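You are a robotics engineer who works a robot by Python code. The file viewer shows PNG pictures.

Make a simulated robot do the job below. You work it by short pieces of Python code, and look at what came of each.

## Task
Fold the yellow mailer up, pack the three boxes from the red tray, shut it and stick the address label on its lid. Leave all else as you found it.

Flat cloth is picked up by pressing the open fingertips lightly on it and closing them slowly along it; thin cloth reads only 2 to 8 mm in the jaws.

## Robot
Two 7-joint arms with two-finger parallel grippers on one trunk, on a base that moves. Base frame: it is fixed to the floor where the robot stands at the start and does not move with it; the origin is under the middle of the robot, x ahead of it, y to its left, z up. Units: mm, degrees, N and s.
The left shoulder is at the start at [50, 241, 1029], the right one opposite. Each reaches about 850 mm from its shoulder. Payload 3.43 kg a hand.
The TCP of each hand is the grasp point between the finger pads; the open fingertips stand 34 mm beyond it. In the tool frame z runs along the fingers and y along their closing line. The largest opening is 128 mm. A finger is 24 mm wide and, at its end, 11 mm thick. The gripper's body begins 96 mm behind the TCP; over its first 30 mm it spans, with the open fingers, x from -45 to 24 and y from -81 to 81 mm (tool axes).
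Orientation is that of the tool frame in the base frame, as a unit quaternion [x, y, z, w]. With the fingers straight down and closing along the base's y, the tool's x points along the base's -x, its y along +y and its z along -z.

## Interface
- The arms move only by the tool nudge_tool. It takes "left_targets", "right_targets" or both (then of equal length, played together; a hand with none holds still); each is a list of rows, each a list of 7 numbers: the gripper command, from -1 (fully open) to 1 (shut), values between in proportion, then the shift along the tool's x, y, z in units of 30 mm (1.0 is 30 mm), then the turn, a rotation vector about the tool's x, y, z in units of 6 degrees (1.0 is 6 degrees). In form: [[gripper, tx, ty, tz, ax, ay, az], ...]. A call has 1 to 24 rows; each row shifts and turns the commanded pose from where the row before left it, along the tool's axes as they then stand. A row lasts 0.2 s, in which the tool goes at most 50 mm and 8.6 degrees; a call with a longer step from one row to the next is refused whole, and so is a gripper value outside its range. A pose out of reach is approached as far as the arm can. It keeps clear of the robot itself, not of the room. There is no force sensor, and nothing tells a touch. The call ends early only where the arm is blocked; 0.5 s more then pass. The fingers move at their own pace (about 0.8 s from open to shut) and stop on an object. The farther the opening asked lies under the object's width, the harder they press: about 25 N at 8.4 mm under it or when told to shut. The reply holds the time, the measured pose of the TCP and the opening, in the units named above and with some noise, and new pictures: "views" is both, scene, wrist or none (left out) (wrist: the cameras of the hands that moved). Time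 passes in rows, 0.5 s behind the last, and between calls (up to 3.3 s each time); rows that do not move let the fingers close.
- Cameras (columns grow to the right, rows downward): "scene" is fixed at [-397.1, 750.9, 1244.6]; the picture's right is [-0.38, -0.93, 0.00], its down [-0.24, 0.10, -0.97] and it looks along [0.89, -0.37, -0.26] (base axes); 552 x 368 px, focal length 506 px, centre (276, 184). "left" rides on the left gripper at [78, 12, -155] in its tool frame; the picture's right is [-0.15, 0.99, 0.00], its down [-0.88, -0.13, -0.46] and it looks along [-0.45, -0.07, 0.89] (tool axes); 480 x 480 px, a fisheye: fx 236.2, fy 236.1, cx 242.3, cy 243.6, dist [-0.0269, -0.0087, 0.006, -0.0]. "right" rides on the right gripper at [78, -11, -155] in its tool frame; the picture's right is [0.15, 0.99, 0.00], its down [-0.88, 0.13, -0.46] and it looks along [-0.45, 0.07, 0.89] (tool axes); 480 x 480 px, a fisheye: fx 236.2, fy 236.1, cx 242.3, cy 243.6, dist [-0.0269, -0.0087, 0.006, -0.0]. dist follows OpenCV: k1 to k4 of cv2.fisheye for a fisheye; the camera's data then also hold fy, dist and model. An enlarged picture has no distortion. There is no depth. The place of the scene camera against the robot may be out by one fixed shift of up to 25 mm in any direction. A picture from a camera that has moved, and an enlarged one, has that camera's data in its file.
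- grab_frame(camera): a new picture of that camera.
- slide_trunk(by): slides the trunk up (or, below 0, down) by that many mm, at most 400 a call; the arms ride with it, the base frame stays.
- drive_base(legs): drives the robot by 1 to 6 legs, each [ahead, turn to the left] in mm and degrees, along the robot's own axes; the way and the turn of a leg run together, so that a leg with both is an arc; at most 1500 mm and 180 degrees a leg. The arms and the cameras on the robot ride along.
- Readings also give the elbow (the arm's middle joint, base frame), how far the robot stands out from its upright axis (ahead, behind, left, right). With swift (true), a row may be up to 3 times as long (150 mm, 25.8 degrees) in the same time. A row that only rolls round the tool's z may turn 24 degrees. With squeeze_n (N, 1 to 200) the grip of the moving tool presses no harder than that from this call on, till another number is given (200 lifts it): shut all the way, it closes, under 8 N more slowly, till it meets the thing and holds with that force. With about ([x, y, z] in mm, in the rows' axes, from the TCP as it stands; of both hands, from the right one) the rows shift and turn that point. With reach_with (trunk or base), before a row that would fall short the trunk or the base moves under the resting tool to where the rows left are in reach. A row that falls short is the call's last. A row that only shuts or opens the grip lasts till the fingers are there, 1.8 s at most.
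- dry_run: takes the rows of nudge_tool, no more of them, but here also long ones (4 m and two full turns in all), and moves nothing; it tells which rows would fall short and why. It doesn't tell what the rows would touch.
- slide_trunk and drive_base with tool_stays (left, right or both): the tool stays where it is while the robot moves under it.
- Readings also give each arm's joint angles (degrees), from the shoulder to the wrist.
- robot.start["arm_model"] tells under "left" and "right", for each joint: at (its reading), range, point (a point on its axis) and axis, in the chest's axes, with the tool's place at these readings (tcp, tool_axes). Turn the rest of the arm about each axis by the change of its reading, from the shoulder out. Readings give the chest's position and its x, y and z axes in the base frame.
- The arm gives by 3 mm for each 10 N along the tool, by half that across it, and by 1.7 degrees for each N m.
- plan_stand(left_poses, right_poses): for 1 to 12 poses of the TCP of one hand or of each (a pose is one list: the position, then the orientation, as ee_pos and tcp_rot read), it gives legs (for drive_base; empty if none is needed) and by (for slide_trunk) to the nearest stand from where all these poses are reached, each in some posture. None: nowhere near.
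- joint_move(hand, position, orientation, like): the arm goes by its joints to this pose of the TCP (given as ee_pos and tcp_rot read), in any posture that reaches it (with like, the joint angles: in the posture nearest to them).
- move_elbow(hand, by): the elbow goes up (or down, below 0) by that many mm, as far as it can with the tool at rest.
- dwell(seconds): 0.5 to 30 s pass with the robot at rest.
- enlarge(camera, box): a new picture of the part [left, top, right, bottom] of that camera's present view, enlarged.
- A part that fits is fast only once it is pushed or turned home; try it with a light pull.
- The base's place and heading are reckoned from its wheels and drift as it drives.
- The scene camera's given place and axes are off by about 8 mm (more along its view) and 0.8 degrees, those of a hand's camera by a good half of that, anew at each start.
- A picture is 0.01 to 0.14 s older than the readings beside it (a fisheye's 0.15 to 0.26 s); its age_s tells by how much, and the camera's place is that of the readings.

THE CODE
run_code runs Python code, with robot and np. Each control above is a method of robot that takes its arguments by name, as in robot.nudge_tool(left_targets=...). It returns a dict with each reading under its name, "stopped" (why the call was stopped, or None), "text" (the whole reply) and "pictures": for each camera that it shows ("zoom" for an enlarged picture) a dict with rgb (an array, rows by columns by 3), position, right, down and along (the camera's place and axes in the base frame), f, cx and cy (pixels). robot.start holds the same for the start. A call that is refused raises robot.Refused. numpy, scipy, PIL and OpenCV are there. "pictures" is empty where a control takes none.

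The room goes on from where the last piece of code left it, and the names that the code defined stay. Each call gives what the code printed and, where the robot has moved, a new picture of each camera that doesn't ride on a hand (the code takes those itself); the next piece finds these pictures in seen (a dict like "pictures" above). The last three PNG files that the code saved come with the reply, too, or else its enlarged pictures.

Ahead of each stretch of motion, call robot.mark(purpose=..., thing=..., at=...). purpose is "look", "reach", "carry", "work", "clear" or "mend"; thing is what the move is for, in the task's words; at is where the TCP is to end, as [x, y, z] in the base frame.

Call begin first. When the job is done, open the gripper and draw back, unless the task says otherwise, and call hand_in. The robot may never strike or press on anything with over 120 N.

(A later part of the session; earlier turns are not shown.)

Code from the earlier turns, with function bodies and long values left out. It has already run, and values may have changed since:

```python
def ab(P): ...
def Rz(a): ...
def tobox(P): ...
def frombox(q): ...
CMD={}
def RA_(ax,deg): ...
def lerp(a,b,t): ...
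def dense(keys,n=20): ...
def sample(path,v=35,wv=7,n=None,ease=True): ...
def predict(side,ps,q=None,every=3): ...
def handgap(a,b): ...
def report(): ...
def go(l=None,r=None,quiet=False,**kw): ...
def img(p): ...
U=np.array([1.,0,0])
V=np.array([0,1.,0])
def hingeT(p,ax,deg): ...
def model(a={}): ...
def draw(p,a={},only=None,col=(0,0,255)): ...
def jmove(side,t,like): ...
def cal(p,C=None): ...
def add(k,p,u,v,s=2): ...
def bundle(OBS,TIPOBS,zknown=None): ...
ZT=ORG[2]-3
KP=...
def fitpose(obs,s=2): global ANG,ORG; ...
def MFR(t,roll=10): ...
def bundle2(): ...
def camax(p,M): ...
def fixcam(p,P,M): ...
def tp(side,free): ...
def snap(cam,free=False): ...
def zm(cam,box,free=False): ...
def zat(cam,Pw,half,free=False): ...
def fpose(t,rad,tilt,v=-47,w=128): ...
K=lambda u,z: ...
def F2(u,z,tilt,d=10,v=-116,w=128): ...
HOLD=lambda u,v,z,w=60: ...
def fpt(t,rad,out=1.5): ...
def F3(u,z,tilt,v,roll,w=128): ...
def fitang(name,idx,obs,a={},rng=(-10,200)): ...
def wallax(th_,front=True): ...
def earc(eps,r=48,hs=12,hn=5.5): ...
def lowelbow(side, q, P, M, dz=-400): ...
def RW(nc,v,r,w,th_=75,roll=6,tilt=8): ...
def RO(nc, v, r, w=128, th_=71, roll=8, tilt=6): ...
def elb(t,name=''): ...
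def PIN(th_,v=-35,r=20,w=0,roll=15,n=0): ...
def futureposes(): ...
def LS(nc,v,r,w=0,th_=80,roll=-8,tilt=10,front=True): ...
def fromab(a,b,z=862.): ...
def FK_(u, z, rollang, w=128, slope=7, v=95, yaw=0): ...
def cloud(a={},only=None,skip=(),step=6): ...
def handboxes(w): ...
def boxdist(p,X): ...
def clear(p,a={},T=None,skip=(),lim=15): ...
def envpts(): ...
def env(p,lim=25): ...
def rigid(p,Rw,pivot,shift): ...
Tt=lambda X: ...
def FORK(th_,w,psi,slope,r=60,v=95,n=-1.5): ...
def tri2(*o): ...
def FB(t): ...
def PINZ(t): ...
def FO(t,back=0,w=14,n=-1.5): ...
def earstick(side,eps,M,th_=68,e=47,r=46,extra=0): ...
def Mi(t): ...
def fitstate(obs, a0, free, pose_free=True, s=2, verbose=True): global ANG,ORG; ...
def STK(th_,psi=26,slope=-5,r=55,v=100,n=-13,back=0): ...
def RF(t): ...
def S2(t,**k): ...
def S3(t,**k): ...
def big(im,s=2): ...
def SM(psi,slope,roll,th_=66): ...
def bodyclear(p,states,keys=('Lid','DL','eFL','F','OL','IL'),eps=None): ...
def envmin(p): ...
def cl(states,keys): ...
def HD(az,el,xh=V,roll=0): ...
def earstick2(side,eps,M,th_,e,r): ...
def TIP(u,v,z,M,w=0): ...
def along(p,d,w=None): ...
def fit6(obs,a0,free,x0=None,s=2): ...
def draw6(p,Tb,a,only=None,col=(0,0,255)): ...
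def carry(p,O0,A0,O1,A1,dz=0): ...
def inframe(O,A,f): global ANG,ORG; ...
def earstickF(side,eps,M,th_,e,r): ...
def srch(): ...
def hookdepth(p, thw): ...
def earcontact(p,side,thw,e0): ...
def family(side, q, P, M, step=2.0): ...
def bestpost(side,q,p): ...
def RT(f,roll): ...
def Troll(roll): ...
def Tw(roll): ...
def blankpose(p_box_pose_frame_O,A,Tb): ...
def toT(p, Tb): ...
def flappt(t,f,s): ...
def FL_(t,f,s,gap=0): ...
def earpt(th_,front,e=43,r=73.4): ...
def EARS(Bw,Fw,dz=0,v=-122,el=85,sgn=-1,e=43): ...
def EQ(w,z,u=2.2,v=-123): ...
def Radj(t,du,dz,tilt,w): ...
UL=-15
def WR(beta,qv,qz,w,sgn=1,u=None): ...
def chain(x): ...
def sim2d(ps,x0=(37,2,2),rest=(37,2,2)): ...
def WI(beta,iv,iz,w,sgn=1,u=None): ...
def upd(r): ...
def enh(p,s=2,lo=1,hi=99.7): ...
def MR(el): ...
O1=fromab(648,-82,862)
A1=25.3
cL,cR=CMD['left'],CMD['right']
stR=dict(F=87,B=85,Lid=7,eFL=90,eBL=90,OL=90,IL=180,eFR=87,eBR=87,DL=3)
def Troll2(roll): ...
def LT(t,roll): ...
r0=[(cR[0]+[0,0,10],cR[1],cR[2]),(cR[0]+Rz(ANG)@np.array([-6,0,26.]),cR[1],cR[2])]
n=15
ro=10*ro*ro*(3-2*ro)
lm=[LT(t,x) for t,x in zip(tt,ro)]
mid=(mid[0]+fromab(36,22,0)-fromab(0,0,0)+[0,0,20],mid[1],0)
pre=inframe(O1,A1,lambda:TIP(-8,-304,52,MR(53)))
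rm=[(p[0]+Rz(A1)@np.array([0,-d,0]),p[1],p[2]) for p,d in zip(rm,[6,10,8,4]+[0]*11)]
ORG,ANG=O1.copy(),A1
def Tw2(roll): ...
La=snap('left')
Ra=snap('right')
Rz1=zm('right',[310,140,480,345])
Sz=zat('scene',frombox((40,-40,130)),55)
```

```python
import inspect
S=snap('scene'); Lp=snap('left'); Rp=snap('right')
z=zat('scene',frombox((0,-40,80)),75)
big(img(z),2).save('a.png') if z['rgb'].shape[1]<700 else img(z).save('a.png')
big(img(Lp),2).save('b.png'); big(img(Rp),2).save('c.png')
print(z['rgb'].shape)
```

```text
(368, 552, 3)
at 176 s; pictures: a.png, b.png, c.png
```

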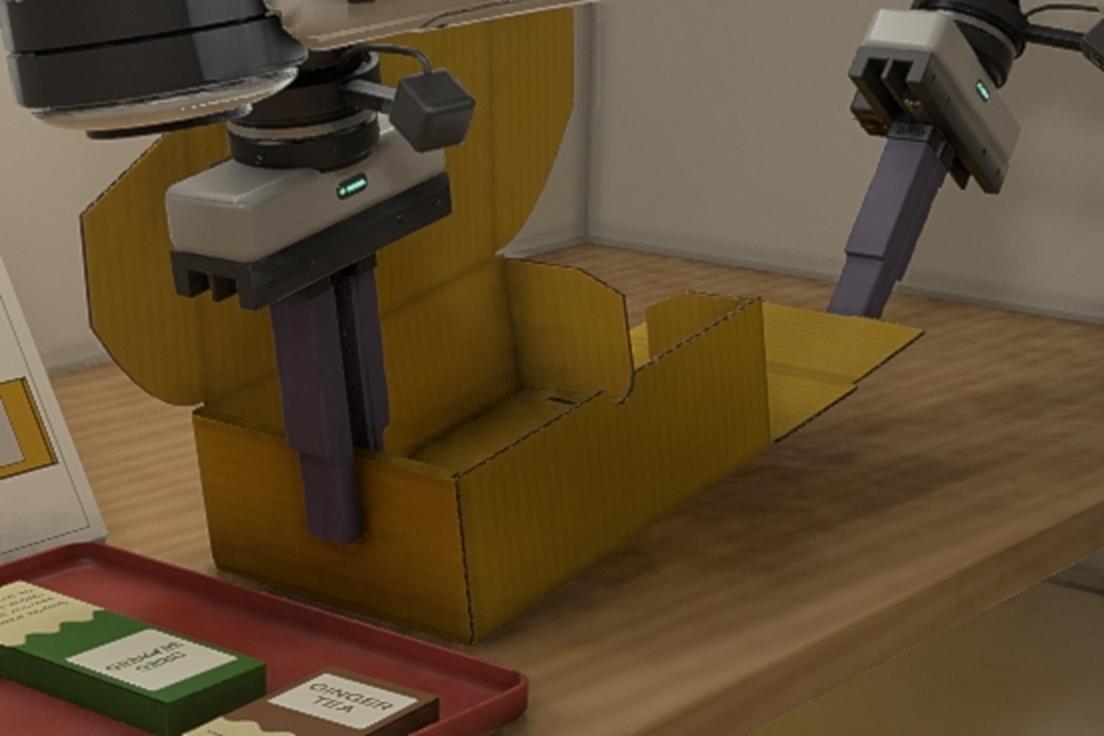

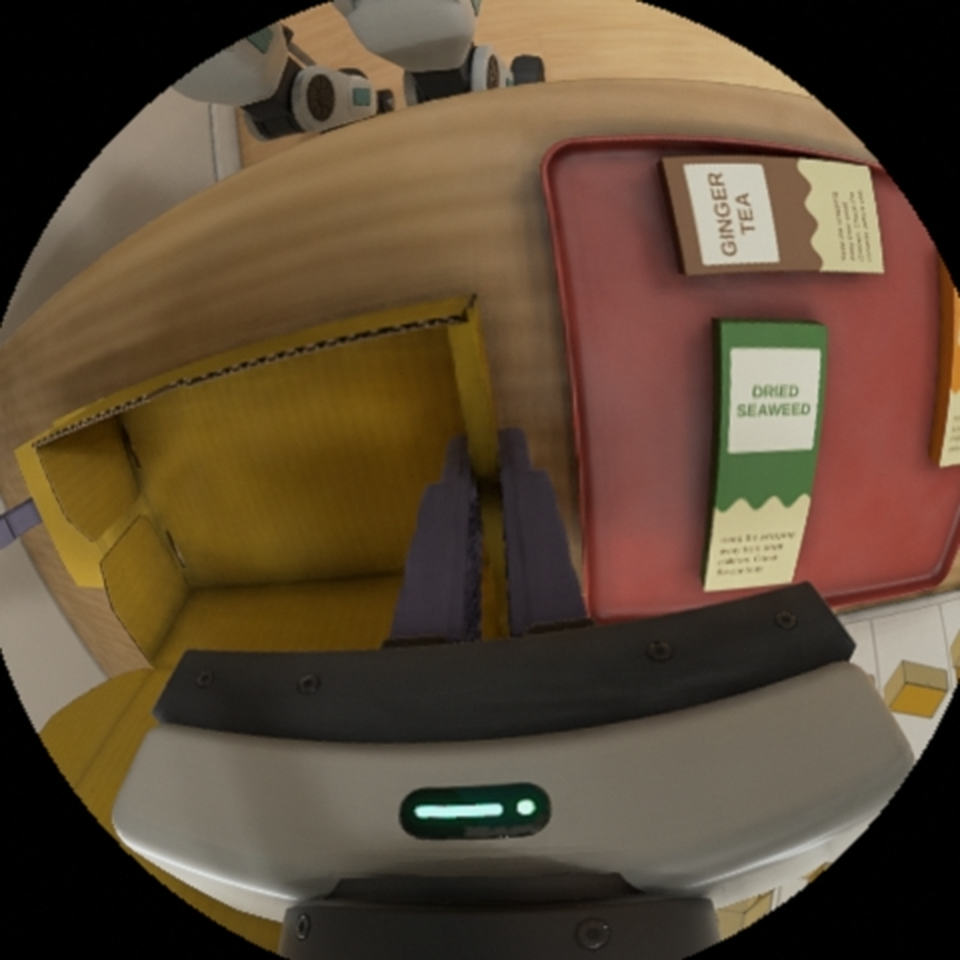

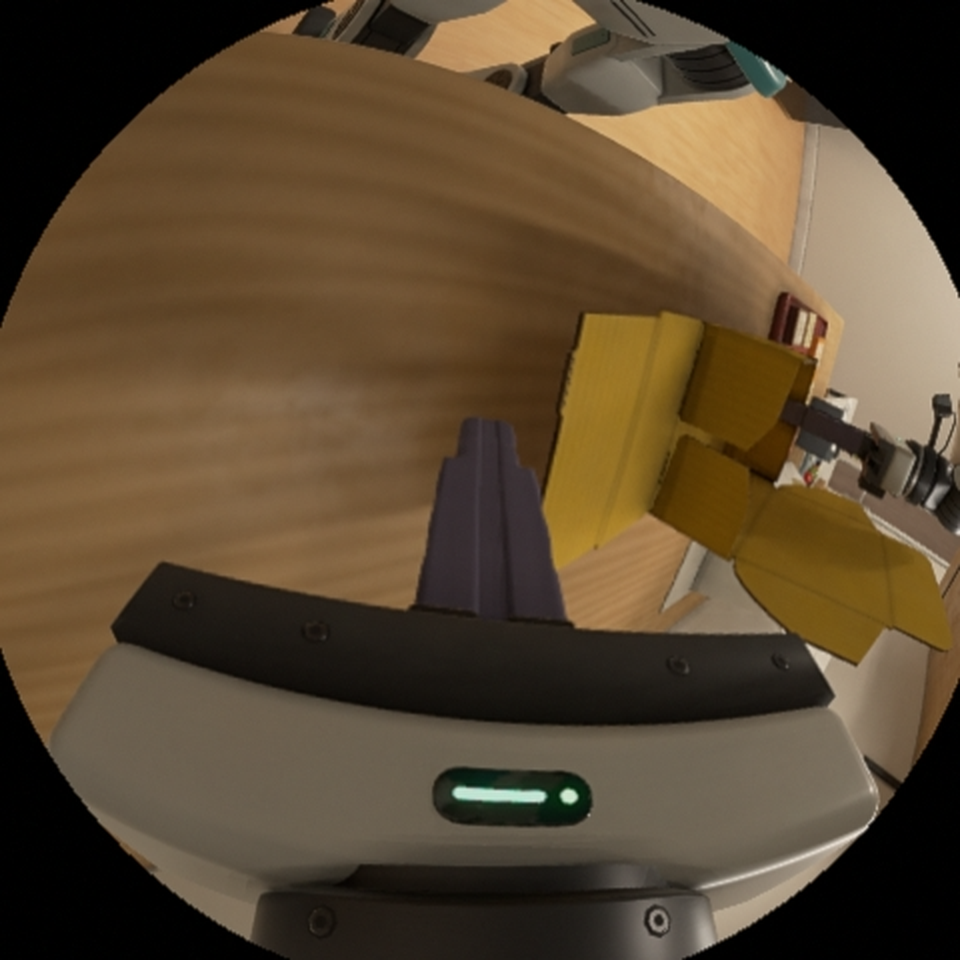

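```python
stR={'F':89,'B':87,'Lid':9.5,'eFL':90,'eBL':90,'OL':90,'IL':180,'eFR':87,'eBR':87,'DL':3}
def FR_(t,f,s,el=46,gap=0):
    a=np.radians(t+f); c_=flappt(t,f,s)+np.array([7.2,-7.0])+gap*np.array([np.sin(a),-np.cos(a)]); return TIP(UL,-c_[0],c_[1],MR(el))
ins=[CMD['right'],TIP(-12,-283,29,MR(53)),TIP(UL,-262,18,MR(52))]
lift=[ins[-1],TIP(UL,-246,34,MR(52)),FR_(26,20,54,50),FR_(36,24,47,48),FR_(49,26,40,46),FR_(62,27,35,46),FR_(76,27,31,46)]
wr=[WR(*k,-1) for k in [(44,149,85,50),(44,143,76,50),(43,136,69,50),(37,127,66,46),(31,124.3,64,45),(25,123.5,62,45)]]
wi=[WI(*k,-1) for k in [(19,93.2,77,39),(13,93,72,33),(7,94.5,64,30),(2,95,54,30),(0,95,42,30),(0,95,32,30),(-3,95.5,21,33),(-5,94.5,12,37)]]
allp=sample(dense(ins+lift[1:]+wr+wi),v=15,wv=4)
print(len(allp)); print(predict('right',allp,every=3))
for p in lift+wr+wi: print(np.round(tobox(p[0]+p[1][:,2]*34),1),{k:round(v) for k,v in envmin(p).items() if v<60})
```

```text
33
right 0 [  61   42  -61   80  -77   82 -162] err 0 elbow ab [ 349. -623. 1109.] wrist [ 639. -543. 1121.]
right 3 [  58   40  -63   82  -79   77 -160] err 0 elbow ab [ 351. -615. 1093.] wrist [ 633. -513. 1092.]
right 6 [  60   39  -62   85  -78   78 -156] err 0 elbow ab [ 357. -614. 1101.] wrist [ 633. -497. 1121.]
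right 9 [  61   38  -60   88  -76   78 -152] err 0 elbow ab [ 364. -611. 1106.] wrist [ 633. -484. 1146.]
right 12 [  62   35  -61   90  -77   76 -147] err 0 elbow ab [ 377. -599. 1104.] wrist [ 633. -449. 1156.]
right 15 [  63   31  -62   91  -79   74 -142] err 0 elbow ab [ 393. -582. 1103.] wrist [ 633. -409. 1160.]
right 18 [  63   27  -65   90  -83   72 -139] err 0 elbow ab [ 403. -567. 1097.] wrist [ 633. -379. 1145.]
right 21 [  69   22  -71   90  -90   77 -130] err 0 elbow ab [ 432. -542. 1120.] wrist [ 633. -323. 1167.]
right 24 [  75   16  -76   88  -95   83 -123] err 0 elbow ab [ 453. -517. 1144.] wrist [ 633. -280. 1185.]
right 27 [  79    8  -81   84  -98   90 -118] err 0 elbow ab [ 473. -477. 1163.] wrist [ 633. -224. 1189.]
right 30 [  79    2  -87   79 -102   91 -117] err 0 elbow ab [ 480. -447. 1160.] wrist [ 633. -188. 1158.]
right 32 [  78   -1  -89   76 -104   92 -116] err 0 elbow ab [ 482. -431. 1157.] wrist [ 633. -171. 1142.]
[  78.43   -0.53  -89.41   75.51 -103.61   92.26 -116.42]
[ -15. -262.   18.] {'table': 11}
[ -15. -246.   34.] {'table': 27}
[ -15.  -243.5   70.8] {}
[ -15.  -221.7   85.8] {}
[ -15.  -195.3   98.2] {}
[ -15.  -169.4  105.6] {}
[ -15.  -142.2  108.2] {}
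[ -15.  -131.   102.4] {}
[ -15.  -125.    93.4] {}
[ -15.  -117.7   86. ] {}
[ -15.  -108.6   79.8] {'table': 59}
[ -15.  -105.    75.6] {'table': 58}
[ -15.  -103.1   71.5] {'table': 57}
[ -15.  -111.6   70.7] {}
[ -15.  -109.1   68.3] {}
[ -15.  -109.4   62.2] {'table': 59}
[ -15.  -110.    53.5] {'table': 53}
[ -15. -110.   42.] {'table': 42}
[ -15. -110.   32.] {'table': 32}
[ -15.  -112.    21.9] {'table': 20}
[ -15.  -112.9   13.6] {'table': 11}
at 176 s; pictures: none, as the robot has not moved
```

```python
L0=LT(1,0)[0]
print(np.round(tobox(L0[0]+L0[1][:,2]*34),1))
def Ltilt(deg,u=None):
    p=L0
    piv=frombox((-10,117,58))
    return rigid(p,RA_(Rz(ANG)@V,deg),piv,np.zeros(3))
for deg in (0,8,12,15,18,22):
    p=Ltilt(deg)
    top=tobox(p[0]-p[1][:,2]*200)
    res=[]
    for lid in (10,6,3,0,-3,-6,-10):
        c=clear(p,{**stR,'Lid':lid},skip=('OL','IL','eFL','eBL'),lim=8)
        res.append((lid,c))
    print(deg,np.round(top),res)
print(predict('left',[LT(1,r)[0] for r in (8,6,4,2,0)]+[Ltilt(d) for d in (3,6,9,12,15,18,21)],every=2))
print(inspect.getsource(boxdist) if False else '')
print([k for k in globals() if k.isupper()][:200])
```

```text
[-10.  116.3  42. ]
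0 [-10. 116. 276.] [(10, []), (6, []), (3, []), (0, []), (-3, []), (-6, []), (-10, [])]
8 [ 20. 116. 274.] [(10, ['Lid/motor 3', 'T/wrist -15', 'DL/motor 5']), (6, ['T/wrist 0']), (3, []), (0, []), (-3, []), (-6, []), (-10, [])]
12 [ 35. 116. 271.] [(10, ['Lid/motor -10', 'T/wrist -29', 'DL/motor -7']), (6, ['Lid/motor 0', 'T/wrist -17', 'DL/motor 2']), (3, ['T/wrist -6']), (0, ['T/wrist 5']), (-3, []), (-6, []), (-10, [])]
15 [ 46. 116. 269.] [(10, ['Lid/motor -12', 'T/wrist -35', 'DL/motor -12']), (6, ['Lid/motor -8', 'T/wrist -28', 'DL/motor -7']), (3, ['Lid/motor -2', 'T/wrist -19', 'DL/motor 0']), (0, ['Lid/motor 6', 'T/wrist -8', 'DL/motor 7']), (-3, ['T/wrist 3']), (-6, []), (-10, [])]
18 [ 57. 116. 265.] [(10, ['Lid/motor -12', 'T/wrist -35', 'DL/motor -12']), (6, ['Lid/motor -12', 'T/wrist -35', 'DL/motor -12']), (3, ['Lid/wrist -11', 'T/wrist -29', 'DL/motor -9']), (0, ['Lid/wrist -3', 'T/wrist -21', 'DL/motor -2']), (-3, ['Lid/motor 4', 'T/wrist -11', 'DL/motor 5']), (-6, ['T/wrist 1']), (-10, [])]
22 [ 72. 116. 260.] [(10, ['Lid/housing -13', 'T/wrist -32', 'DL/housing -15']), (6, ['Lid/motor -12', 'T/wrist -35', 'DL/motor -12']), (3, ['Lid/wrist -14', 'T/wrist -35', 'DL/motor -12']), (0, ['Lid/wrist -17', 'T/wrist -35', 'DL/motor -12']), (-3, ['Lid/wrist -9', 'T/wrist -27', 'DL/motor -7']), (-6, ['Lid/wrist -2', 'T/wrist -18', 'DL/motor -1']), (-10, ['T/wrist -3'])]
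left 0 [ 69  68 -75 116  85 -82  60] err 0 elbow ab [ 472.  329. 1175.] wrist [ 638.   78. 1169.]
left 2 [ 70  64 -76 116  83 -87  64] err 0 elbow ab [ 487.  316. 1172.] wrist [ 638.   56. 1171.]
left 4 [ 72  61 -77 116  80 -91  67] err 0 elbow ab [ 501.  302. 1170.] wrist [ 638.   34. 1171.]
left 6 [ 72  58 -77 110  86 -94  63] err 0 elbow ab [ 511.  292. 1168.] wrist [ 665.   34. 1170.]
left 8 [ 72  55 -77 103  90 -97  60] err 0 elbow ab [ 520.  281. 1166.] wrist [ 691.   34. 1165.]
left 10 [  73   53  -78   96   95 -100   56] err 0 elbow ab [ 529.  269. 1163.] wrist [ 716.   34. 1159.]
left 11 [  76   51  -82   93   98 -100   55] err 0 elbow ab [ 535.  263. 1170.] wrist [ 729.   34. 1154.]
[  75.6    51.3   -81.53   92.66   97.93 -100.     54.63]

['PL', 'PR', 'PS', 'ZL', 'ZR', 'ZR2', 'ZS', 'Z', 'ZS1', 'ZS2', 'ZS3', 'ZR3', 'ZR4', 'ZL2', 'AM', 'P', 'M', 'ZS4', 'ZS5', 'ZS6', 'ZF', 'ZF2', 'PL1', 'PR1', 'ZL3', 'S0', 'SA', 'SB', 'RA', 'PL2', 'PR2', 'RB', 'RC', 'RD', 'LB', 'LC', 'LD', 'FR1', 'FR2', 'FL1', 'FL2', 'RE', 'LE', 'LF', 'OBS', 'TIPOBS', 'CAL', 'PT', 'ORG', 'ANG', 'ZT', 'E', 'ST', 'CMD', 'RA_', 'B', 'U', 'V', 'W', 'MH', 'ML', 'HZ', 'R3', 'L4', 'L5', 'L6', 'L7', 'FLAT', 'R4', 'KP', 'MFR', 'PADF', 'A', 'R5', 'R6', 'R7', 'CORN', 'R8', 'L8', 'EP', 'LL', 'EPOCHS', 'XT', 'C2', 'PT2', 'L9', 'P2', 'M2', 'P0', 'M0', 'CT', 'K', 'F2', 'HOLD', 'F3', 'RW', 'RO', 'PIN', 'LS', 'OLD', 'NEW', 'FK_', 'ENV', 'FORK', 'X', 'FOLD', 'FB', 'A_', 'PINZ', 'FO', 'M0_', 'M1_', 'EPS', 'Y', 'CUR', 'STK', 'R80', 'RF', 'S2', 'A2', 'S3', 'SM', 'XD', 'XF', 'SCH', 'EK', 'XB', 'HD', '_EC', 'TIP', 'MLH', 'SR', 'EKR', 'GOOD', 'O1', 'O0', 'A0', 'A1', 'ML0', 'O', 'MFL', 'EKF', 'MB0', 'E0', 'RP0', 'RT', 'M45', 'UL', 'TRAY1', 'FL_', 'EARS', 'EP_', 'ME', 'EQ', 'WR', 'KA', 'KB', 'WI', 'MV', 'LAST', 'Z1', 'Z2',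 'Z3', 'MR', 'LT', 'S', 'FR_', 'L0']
at 176 s; pictures: none, as the robot has not moved
```

```python
robot.mark(purpose='work',thing='right side wall of the yellow mailer',at=[float(x) for x in lift[2][0]])
rp=sample(dense(ins),v=16,wv=5)
n1=len(rp)
lp=[CMD['left']]*(n1-2)+[LT(1,r)[0] for r in (9,7,4.5,2,0)]+[Ltilt(d) for d in (2.5,6,9.5,12.5,14.5,15)]
r2=sample(dense(lift[:3]),n=len(lp)-n1-2)
rp=rp+[rp[-1]]*2+r2
lp=[(p[0],p[1],0.0) for p in lp]
print(len(lp),len(rp))
go(lp,rp)
report()
S=snap('scene'); Lp=snap('left'); Rp=snap('right')
z=zat('scene',frombox((0,-40,110)),85)
st={**stR,'Lid':-2,'OR':26,'IR':20}
big(draw(z,st),2).save('a.png'); big(draw(Lp,st),2).save('b.png'); big(draw(Rp,st),2).save('c.png')
```

```text
14 14
left tcp box [ -4.95 115.39  77.07] off [ 0.39 -0.91  1.68] rot off [-0.45 -0.76  0.03] w 9.6 q [ 74  55 -79 100  93 -97  58] elbow ab [ 524.  276. 1168.]
right tcp box [ -14.89 -263.17   96.67] off [ 0.11  2.19 -0.21] rot off [-0.39 -0.2  -0.2 ] w 0.1 q [  61   40  -61   87  -78   79 -154] elbow ab [ 357. -615. 1104.]
t 179.7 chest [226.7, -49.3, 1218.0]
left tcp box [ -4.95 115.39  77.07] off [ 0.39 -0.91  1.68] rot off [-0.45 -0.76  0.03] w 9.6 q [ 74  55 -79 100  93 -97  58] elbow ab [ 524.  276. 1168.]
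right tcp box [ -14.89 -263.17   96.67] off [ 0.11  2.19 -0.21] rot off [-0.39 -0.2  -0.2 ] w 0.1 q [  61   40  -61   87  -78   79 -154] elbow ab [ 357. -615. 1104.]
t 179.7 chest [226.7, -49.3, 1218.0]
at 180 s; pictures: scene, a.png, b.png, c.png
```

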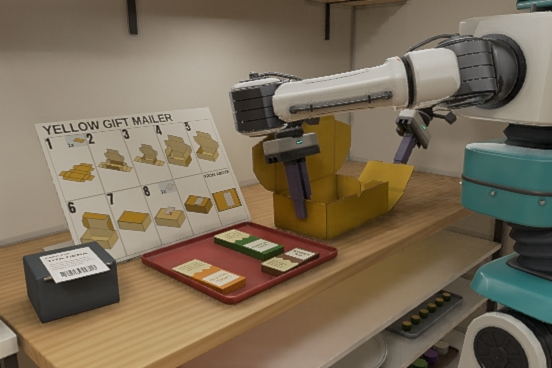

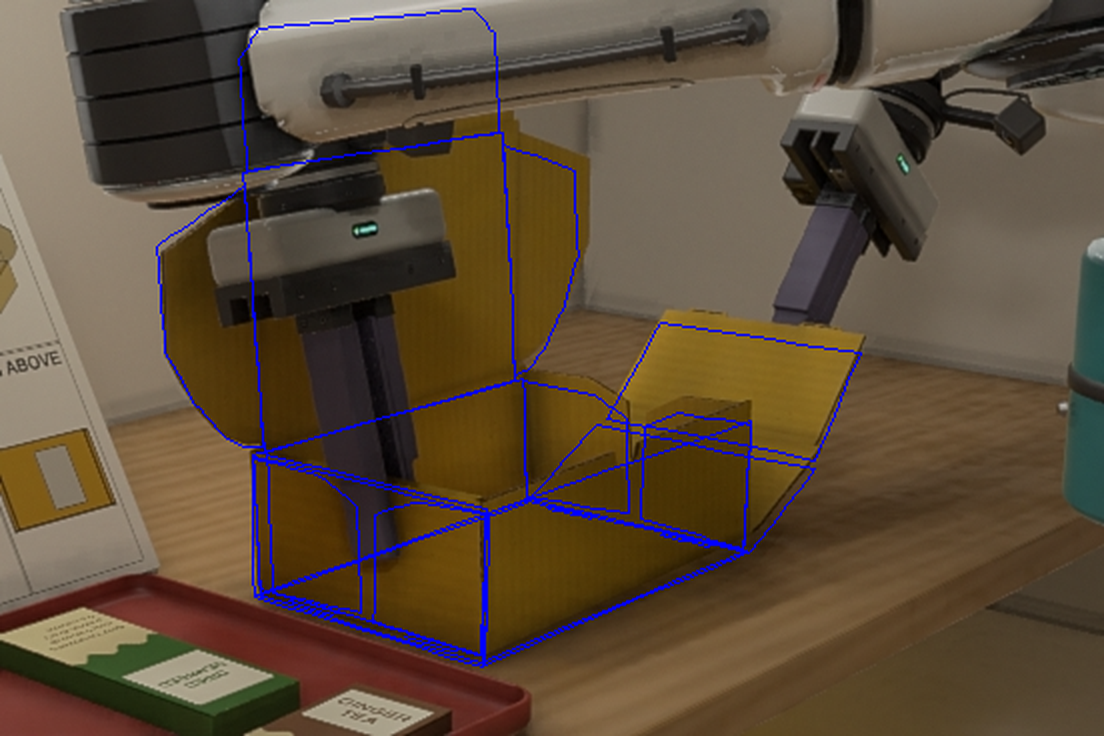

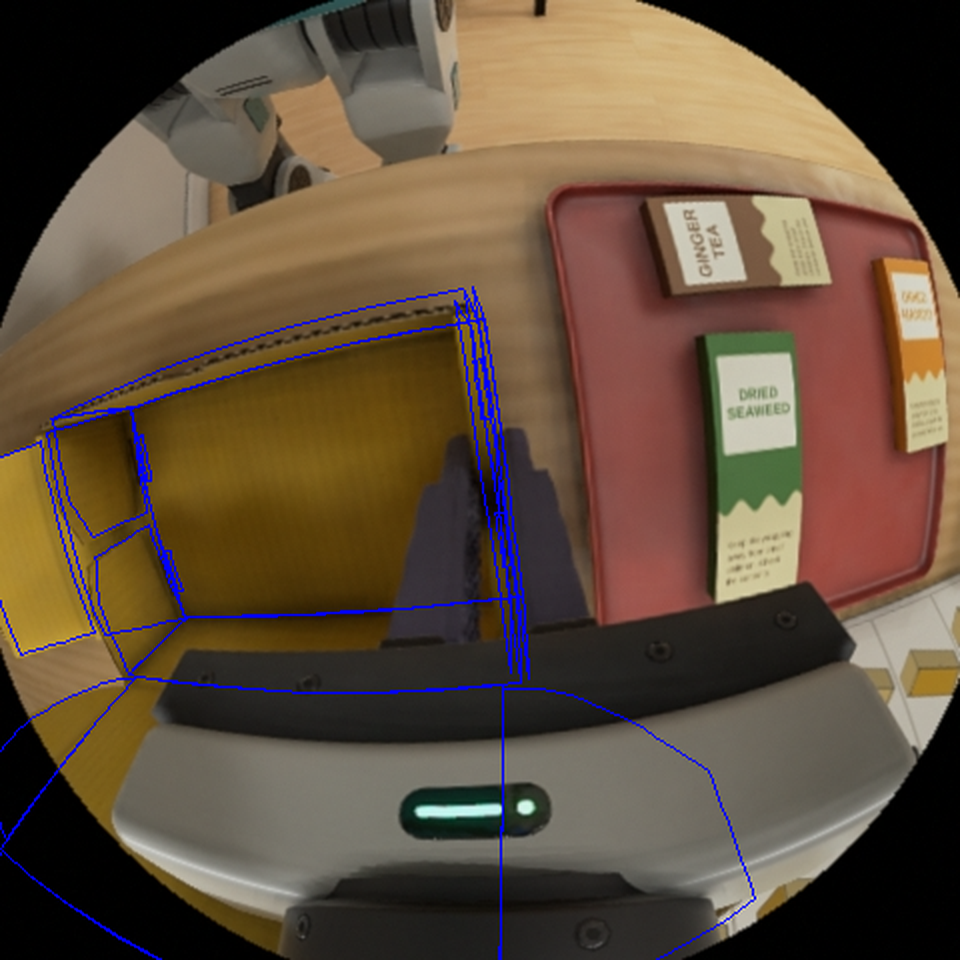

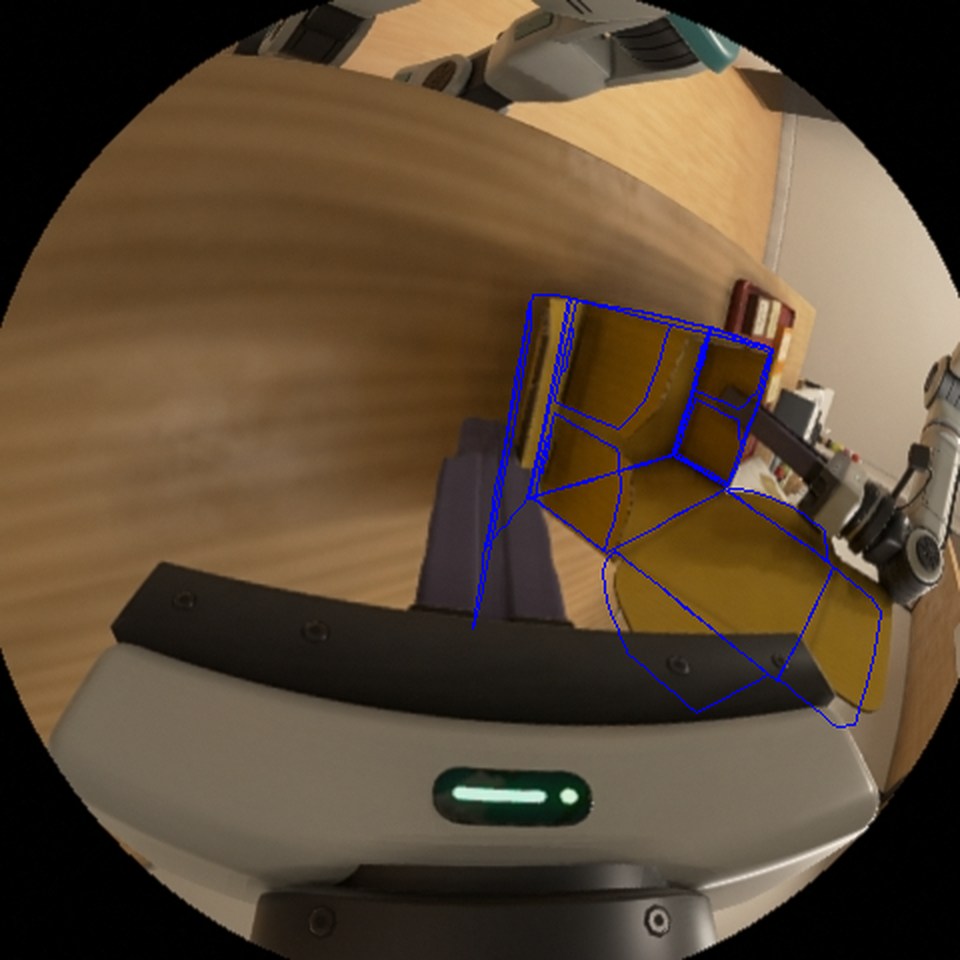

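```python
Za=zat('scene',frombox((-20,0,50)),55); Zb=zat('right',frombox((0,-110,70)),80); Zc=zat('left',frombox((0,-60,40)),90)
enh(Za).save('a.png'); enh(Zb).save('b.png'); enh(Zc).save('c.png')
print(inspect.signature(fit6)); print(KP if isinstance(KP,dict) else type(KP))
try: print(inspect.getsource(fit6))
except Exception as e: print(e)
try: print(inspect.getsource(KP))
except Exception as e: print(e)
```

```text
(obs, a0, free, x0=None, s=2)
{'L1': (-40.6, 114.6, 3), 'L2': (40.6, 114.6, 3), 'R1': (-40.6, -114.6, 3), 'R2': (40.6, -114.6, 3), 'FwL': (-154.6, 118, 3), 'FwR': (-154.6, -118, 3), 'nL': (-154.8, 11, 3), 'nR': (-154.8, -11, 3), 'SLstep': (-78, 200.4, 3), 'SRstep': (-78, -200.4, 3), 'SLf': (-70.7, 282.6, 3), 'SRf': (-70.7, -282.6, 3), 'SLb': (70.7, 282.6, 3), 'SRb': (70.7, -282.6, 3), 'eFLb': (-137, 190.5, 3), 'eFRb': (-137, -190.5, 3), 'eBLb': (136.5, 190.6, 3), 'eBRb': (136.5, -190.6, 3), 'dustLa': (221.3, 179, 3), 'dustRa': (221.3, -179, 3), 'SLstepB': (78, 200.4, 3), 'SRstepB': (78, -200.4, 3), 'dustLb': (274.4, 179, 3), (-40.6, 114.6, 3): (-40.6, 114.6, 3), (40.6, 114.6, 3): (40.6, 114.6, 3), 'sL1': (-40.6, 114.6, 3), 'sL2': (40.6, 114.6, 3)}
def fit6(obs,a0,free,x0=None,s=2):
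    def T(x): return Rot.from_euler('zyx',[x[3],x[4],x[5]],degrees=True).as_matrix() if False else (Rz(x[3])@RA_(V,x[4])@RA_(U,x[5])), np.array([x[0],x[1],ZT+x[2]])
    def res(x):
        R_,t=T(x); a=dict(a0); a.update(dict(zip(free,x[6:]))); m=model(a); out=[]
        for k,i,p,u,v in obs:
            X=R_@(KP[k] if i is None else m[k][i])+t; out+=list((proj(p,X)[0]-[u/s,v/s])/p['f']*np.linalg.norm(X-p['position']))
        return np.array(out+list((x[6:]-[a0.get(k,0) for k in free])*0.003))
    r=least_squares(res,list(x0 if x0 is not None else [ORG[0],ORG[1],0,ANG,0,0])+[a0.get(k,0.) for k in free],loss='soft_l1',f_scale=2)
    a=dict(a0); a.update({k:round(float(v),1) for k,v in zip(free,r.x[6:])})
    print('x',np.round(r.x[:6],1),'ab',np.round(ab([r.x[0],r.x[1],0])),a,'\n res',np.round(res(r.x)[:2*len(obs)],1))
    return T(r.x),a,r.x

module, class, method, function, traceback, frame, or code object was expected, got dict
at 180 s; pictures: a.png, b.png, c.png
```

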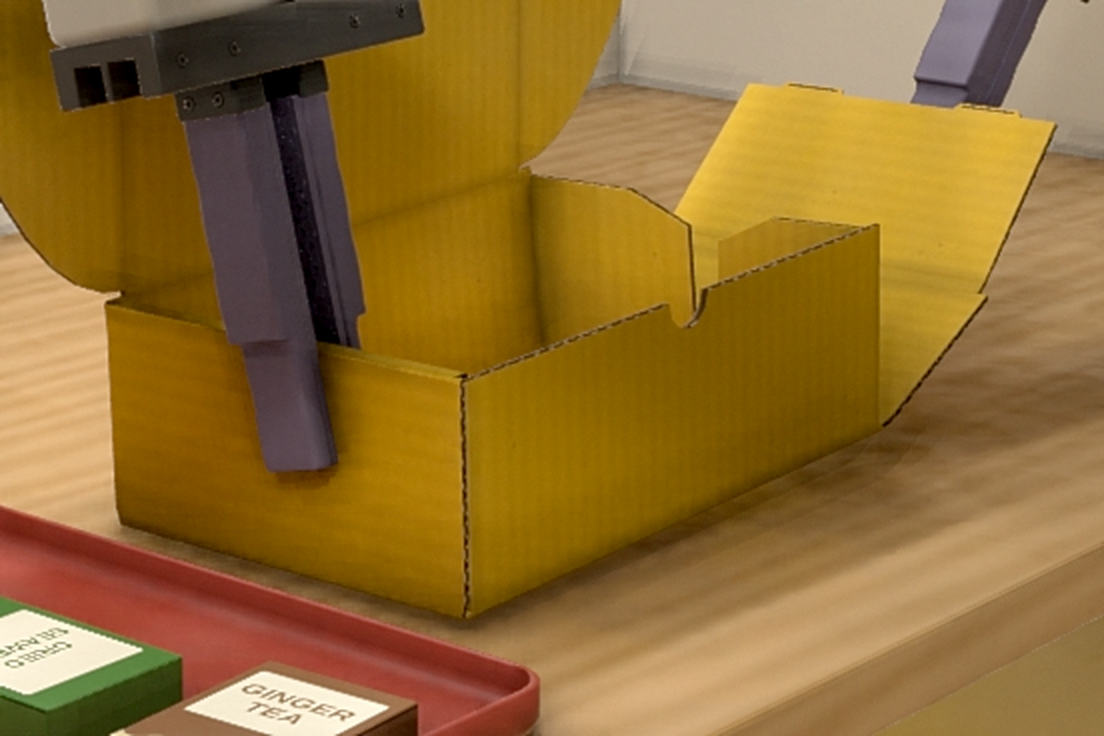

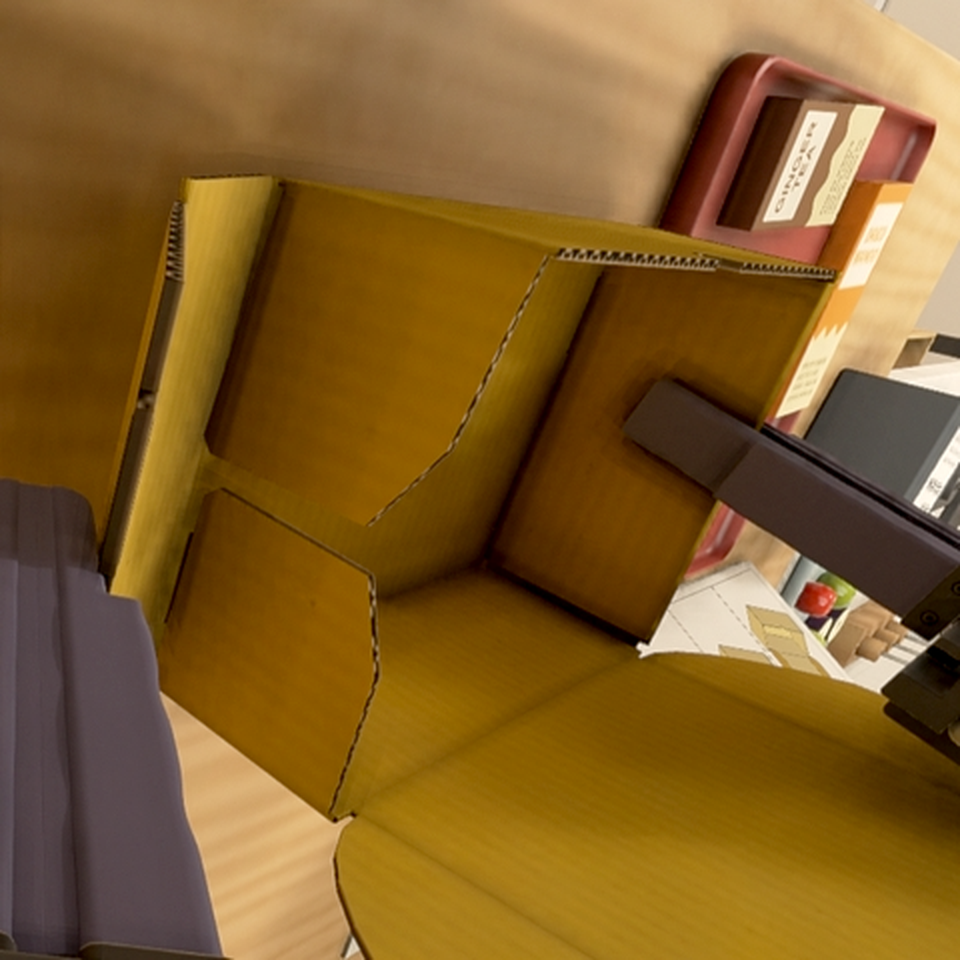

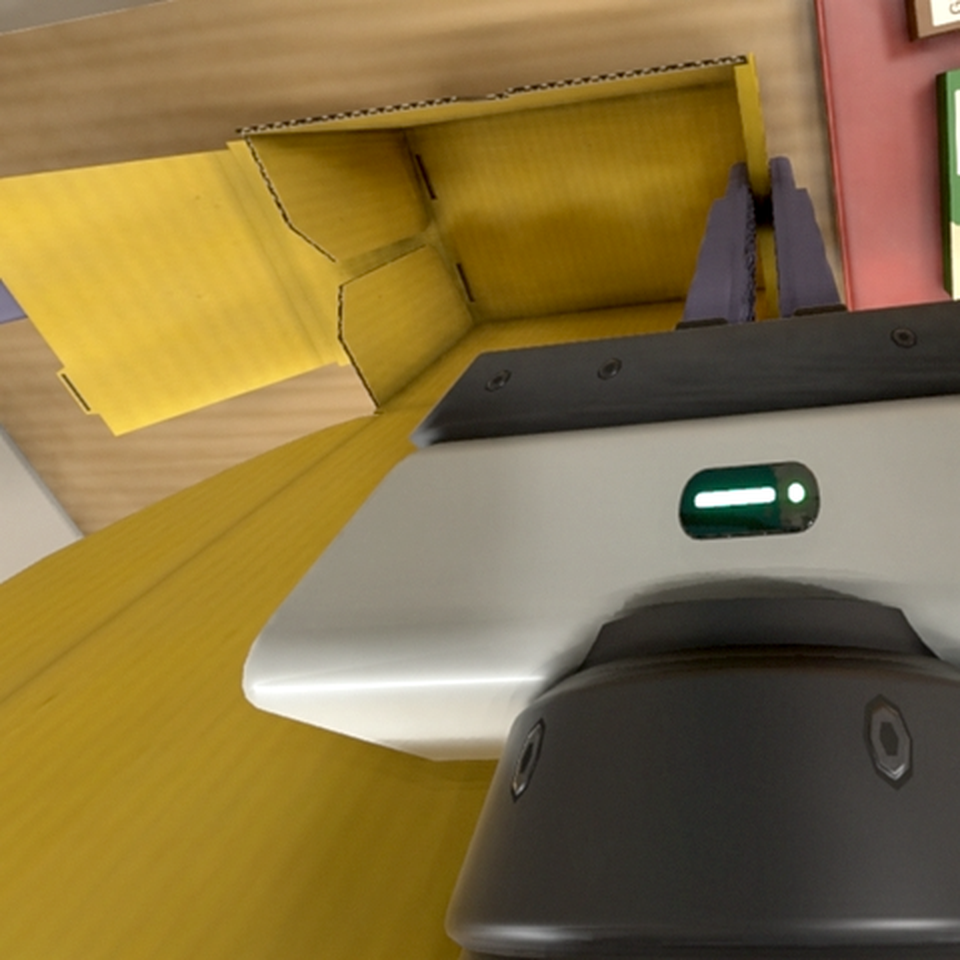

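```python
obs=[('F',2,Za,465,378),('F',3,Za,467,614),('F',1,Za,878,226),('F',0,Za,881,423),('base',2,Za,121,518),('B',1,Za,527,172),('OR',1,Za,986,297),('IR',1,Za,1055,123),('IR',2,Za,749,85),('eBR',2,Za,691,227),('eFR',2,Za,719,240),
('F',1,Zb,556,254),('F',2,Zb,834,275),('B',1,Zb,336,818),('eFR',2,Zb,369,526),('eBR',2,Zb,372,577),('OR',1,Zb,185,179),('F',0,Zb,281,182),
('F',1,Zc,240,132),('F',2,Zc,746,60),('eFR',2,Zc,334,261),('eBR',2,Zc,341,286),('B',1,Zc,378,412),('IR',2,Zc,118,435)]
Tb,stb,xb=fit6(obs,st,['F','B','OR','IR','eFR','eBR'])
print(np.round(tobox(np.r_[xb[:2],ZT+xb[2]]),1))
m=model(stb)
for k in ('base','F','B'):
    print(k,np.round([tobox(Tb[0]@q+Tb[1]) for q in m[k]],1).tolist())
print('eFR',np.round(m['eFR'],1).tolist()); print('eBR',np.round(m['eBR'],1).tolist())
Zs=zat('scene',frombox((40,-100,170)),55)
big(draw6(Zs,Tb,stb),2).save('a.png')
Rp=snap('right'); big(draw6(Rp,Tb,stb),2).save('b.png')
```

```text
x [621.3 201.7   6.1  24.9   1.9  -1.6] ab [648. -83.   0.] {'F': 90.1, 'B': 86.0, 'Lid': -2, 'eFL': 90, 'eBL': 90, 'OL': 90, 'IL': 180, 'eFR': 84.3, 'eBR': 87.4, 'DL': 3, 'OR': 24.7, 'IR': 16.6} 
 res [-1.3  0.1  0.5  0.3 -2.4 -1.2 -3.5  2.9 -1.4  1.7 -2.1  0.3 -1.3  1.  -1.5  1.7 -1.5  2.3 -3.4 -0.5 -1.   0.3 -0.3  0.5  0.2  0.5 -2.1 -0.9 -1.7 -0.5 -0.3
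 -0.8  0.5  0.1 -1.3 -0.2 -6.  -1.2 -0.  -3.8  0.   0.2 -0.7 -0.6 -1.3 -0.4 -1.2 -0.6]
[-0.1 -1.2  6.1]
base [[-77.2, -122.0, 15.1], [75.7, -123.1, 10.0], [77.2, 119.8, 3.1], [-75.7, 120.9, 8.3]]
F [[-77.2, -118.6, 13.5], [-74.4, -116.4, 92.0], [-73.0, 119.5, 85.3], [-75.8, 117.3, 6.9]]
B [[75.7, -119.7, 8.4], [83.8, -117.5, 85.9], [85.2, 118.4, 79.2], [77.1, 116.2, 1.7]]
eFR [[-76.5, -118.0, 5.0], [-4.4, -125.2, 4.9], [-4.3, -125.2, 61.9], [-28.1, -122.8, 74.4], [-76.4, -118.0, 78.0]]
eBR [[76.7, -118.0, 5.0], [4.5, -121.3, 10.0], [8.5, -121.3, 66.9], [33.3, -120.2, 77.7], [81.8, -118.0, 77.8]]
at 180 s; pictures: a.png, b.png
```

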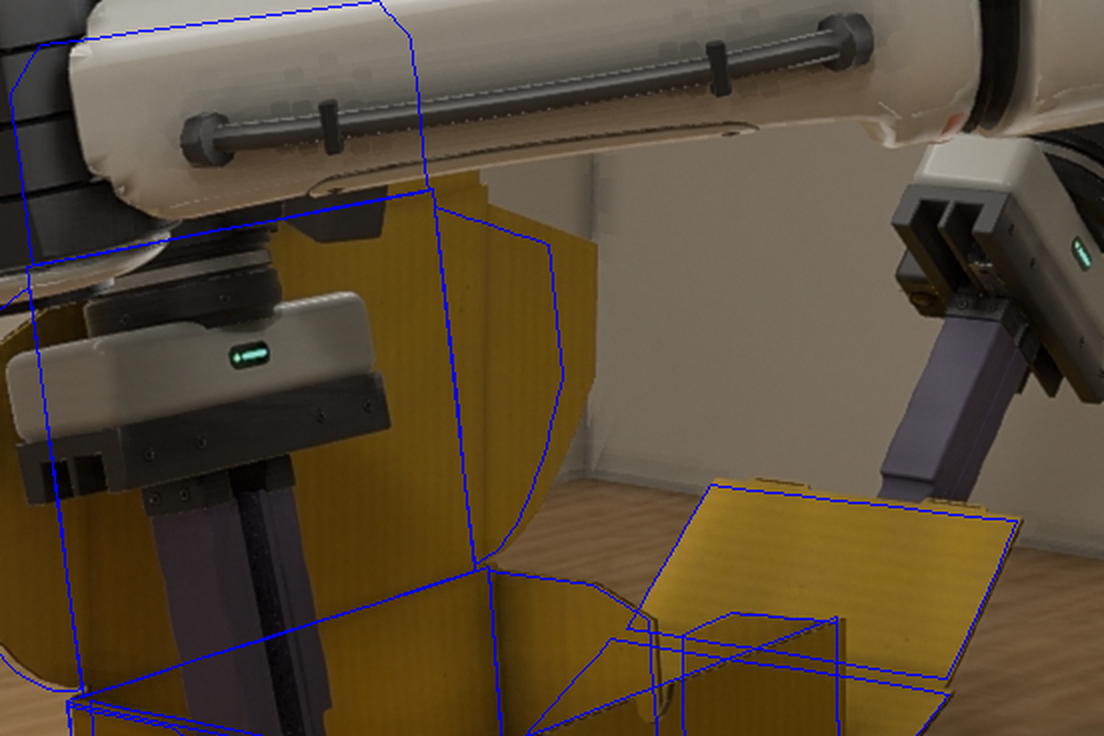

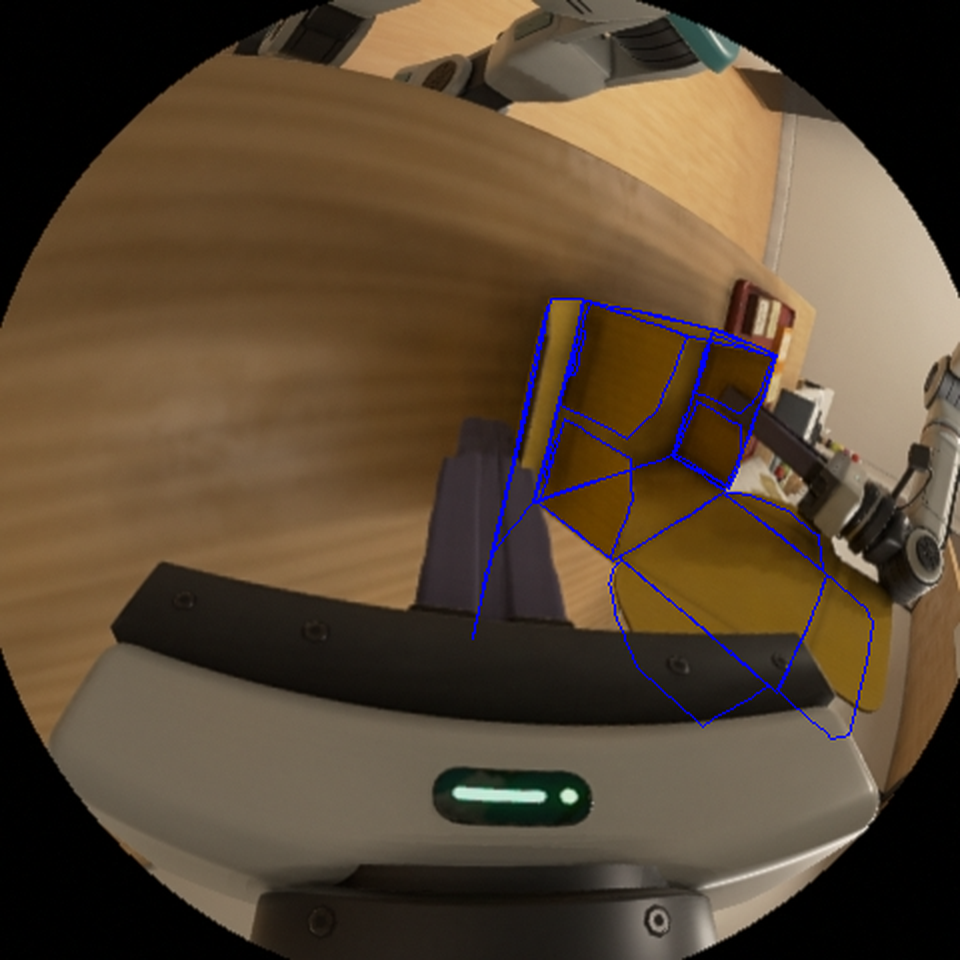

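```python
obs2=obs+[('Lid',1,Zs,487,184),('DR',5,Zs,597,243),('DR',4,Zs,596,378)]
Tb,stb,xb=fit6(obs2,{**st,'Lid':3},['F','B','OR','IR','eFR','eBR','Lid','DR'])
m=model(stb)
print('DR',np.round(m['DR'],1).tolist()); print('Lid',np.round(m['Lid'],1).tolist())
for O_,I_ in((49,26),(55,26),(62,27),(76,27),(88,27),(90,60)):
    print(O_,I_,np.round(model({**stb,'OR':O_,'IR':I_})['IR'][2:],1).tolist())
```

```text
x [621.3 201.8   6.3  24.9   1.8  -1.6] ab [648. -83.   0.] {'F': 90.2, 'B': 86.1, 'Lid': 7.4, 'eFL': 90, 'eBL': 90, 'OL': 90, 'IL': 180, 'eFR': 84.2, 'eBR': 87.3, 'DL': 3, 'OR': 24.6, 'IR': 16.4, 'DR': 3.1} 
 res [-1.2  0.2  0.5  0.3 -2.5 -1.2 -3.6  2.9 -1.5  1.3 -2.  -0.  -1.4  1.1 -1.4  2.  -1.4  2.3 -3.2 -0.5 -1.1  0.3 -0.3  0.6  0.3  0.4 -1.4 -0.9 -1.7 -0.4 -0.1
 -1.   0.4  0.2 -1.2 -0.1 -5.8 -1.1  0.  -4.  -0.   0.3 -0.9 -0.9 -2.  -0.2 -1.4 -0.6 -0.5  2.3  0.7  1.1 -0.8 -0.2]
DR [[81.7, -110.0, 81.8], [80.7, -125.0, 84.8], [79.4, -139.0, 92.7], [76.9, -159.9, 114.6], [74.0, -178.9, 145.5], [70.8, -178.9, 198.4], [73.1, -110.0, 221.6]]
Lid [[81.8, -110.0, 79.3], [72.7, -110.0, 228.5], [72.7, 110.0, 228.5], [81.8, 110.0, 79.3]]
49 26 [[70.7, -196.0, 140.3], [74.0, -176.3, 66.9]]
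55 26 [[70.7, -181.0, 147.4], [74.0, -169.1, 72.3]]
62 27 [[70.7, -161.4, 153.6], [74.0, -160.1, 77.6]]
76 27 [[70.7, -123.5, 158.7], [74.0, -140.6, 84.7]]
88 27 [[70.7, -90.7, 155.7], [74.0, -122.8, 86.8]]
90 60 [[70.7, -52.2, 124.1], [74.0, -118.0, 86.1]]
at 180 s; pictures: none, as the robot has not moved
```

```python
def up(p,dz,du=0,dv=0): return (p[0]+np.array([0,0,dz])+Rz(ANG)@np.array([du,dv,0]),p[1],p[2])
robot.mark(purpose='work',thing='right side wall of the yellow mailer',at=[float(x) for x in lift[4][0]])
def Lt2(deg,dz,roll):
    p=up(Ltilt(deg),dz); p=rigid(p,RA_(Rz(ANG)@U,roll),frombox((0,123,0)),np.zeros(3)); return (p[0],p[1],0.0)
lp=[Lt2(15+4*t,-3.5*t,1.0*t) for t in (0.2,0.5,0.8,0.95,1,1)]
rp=sample(dense([CMD['right'],up(lift[3],3),up(lift[4],4)]),n=6)
print(predict('left',lp,every=5))
go(lp,rp)
Za=zat('scene',frombox((0,-40,100)),65); Zb=zat('left',frombox((40,-150,110)),80)
enh(Za).save('a.png'); enh(Zb).save('b.png'); enh(snap('right')).save('c.png')
```

```text
left 0 [ 74  54 -79  98  94 -98  58] err 0 elbow ab [ 526.  273. 1167.] wrist [ 707.   33. 1161.]
left 5 [  74   51  -80   95   95 -100   56] err 0 elbow ab [ 533.  263. 1165.] wrist [ 721.   29. 1154.]
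[  74.39   51.44  -80.08   94.54   95.34 -100.     56.3 ]
left tcp box [ -4.38 114.02  76.07] off [-0.24 -1.04  4.67] rot off [-0.17 -0.43 -0.27] w 9.4 q [  74   52  -79   95   95 -100   57] elbow ab [ 533.  265. 1165.]
right tcp box [ -14.13 -218.29  127.17] off [0.87 0.62 0.53] rot off [-0.16  0.08 -0.1 ] w 0.1 q [  62   36  -60   89  -76   78 -148] elbow ab [ 373. -602. 1104.]
t 182.1 chest [226.4, -49.5, 1218.0]
at 182 s; pictures: scene, a.png, b.png, c.png
```

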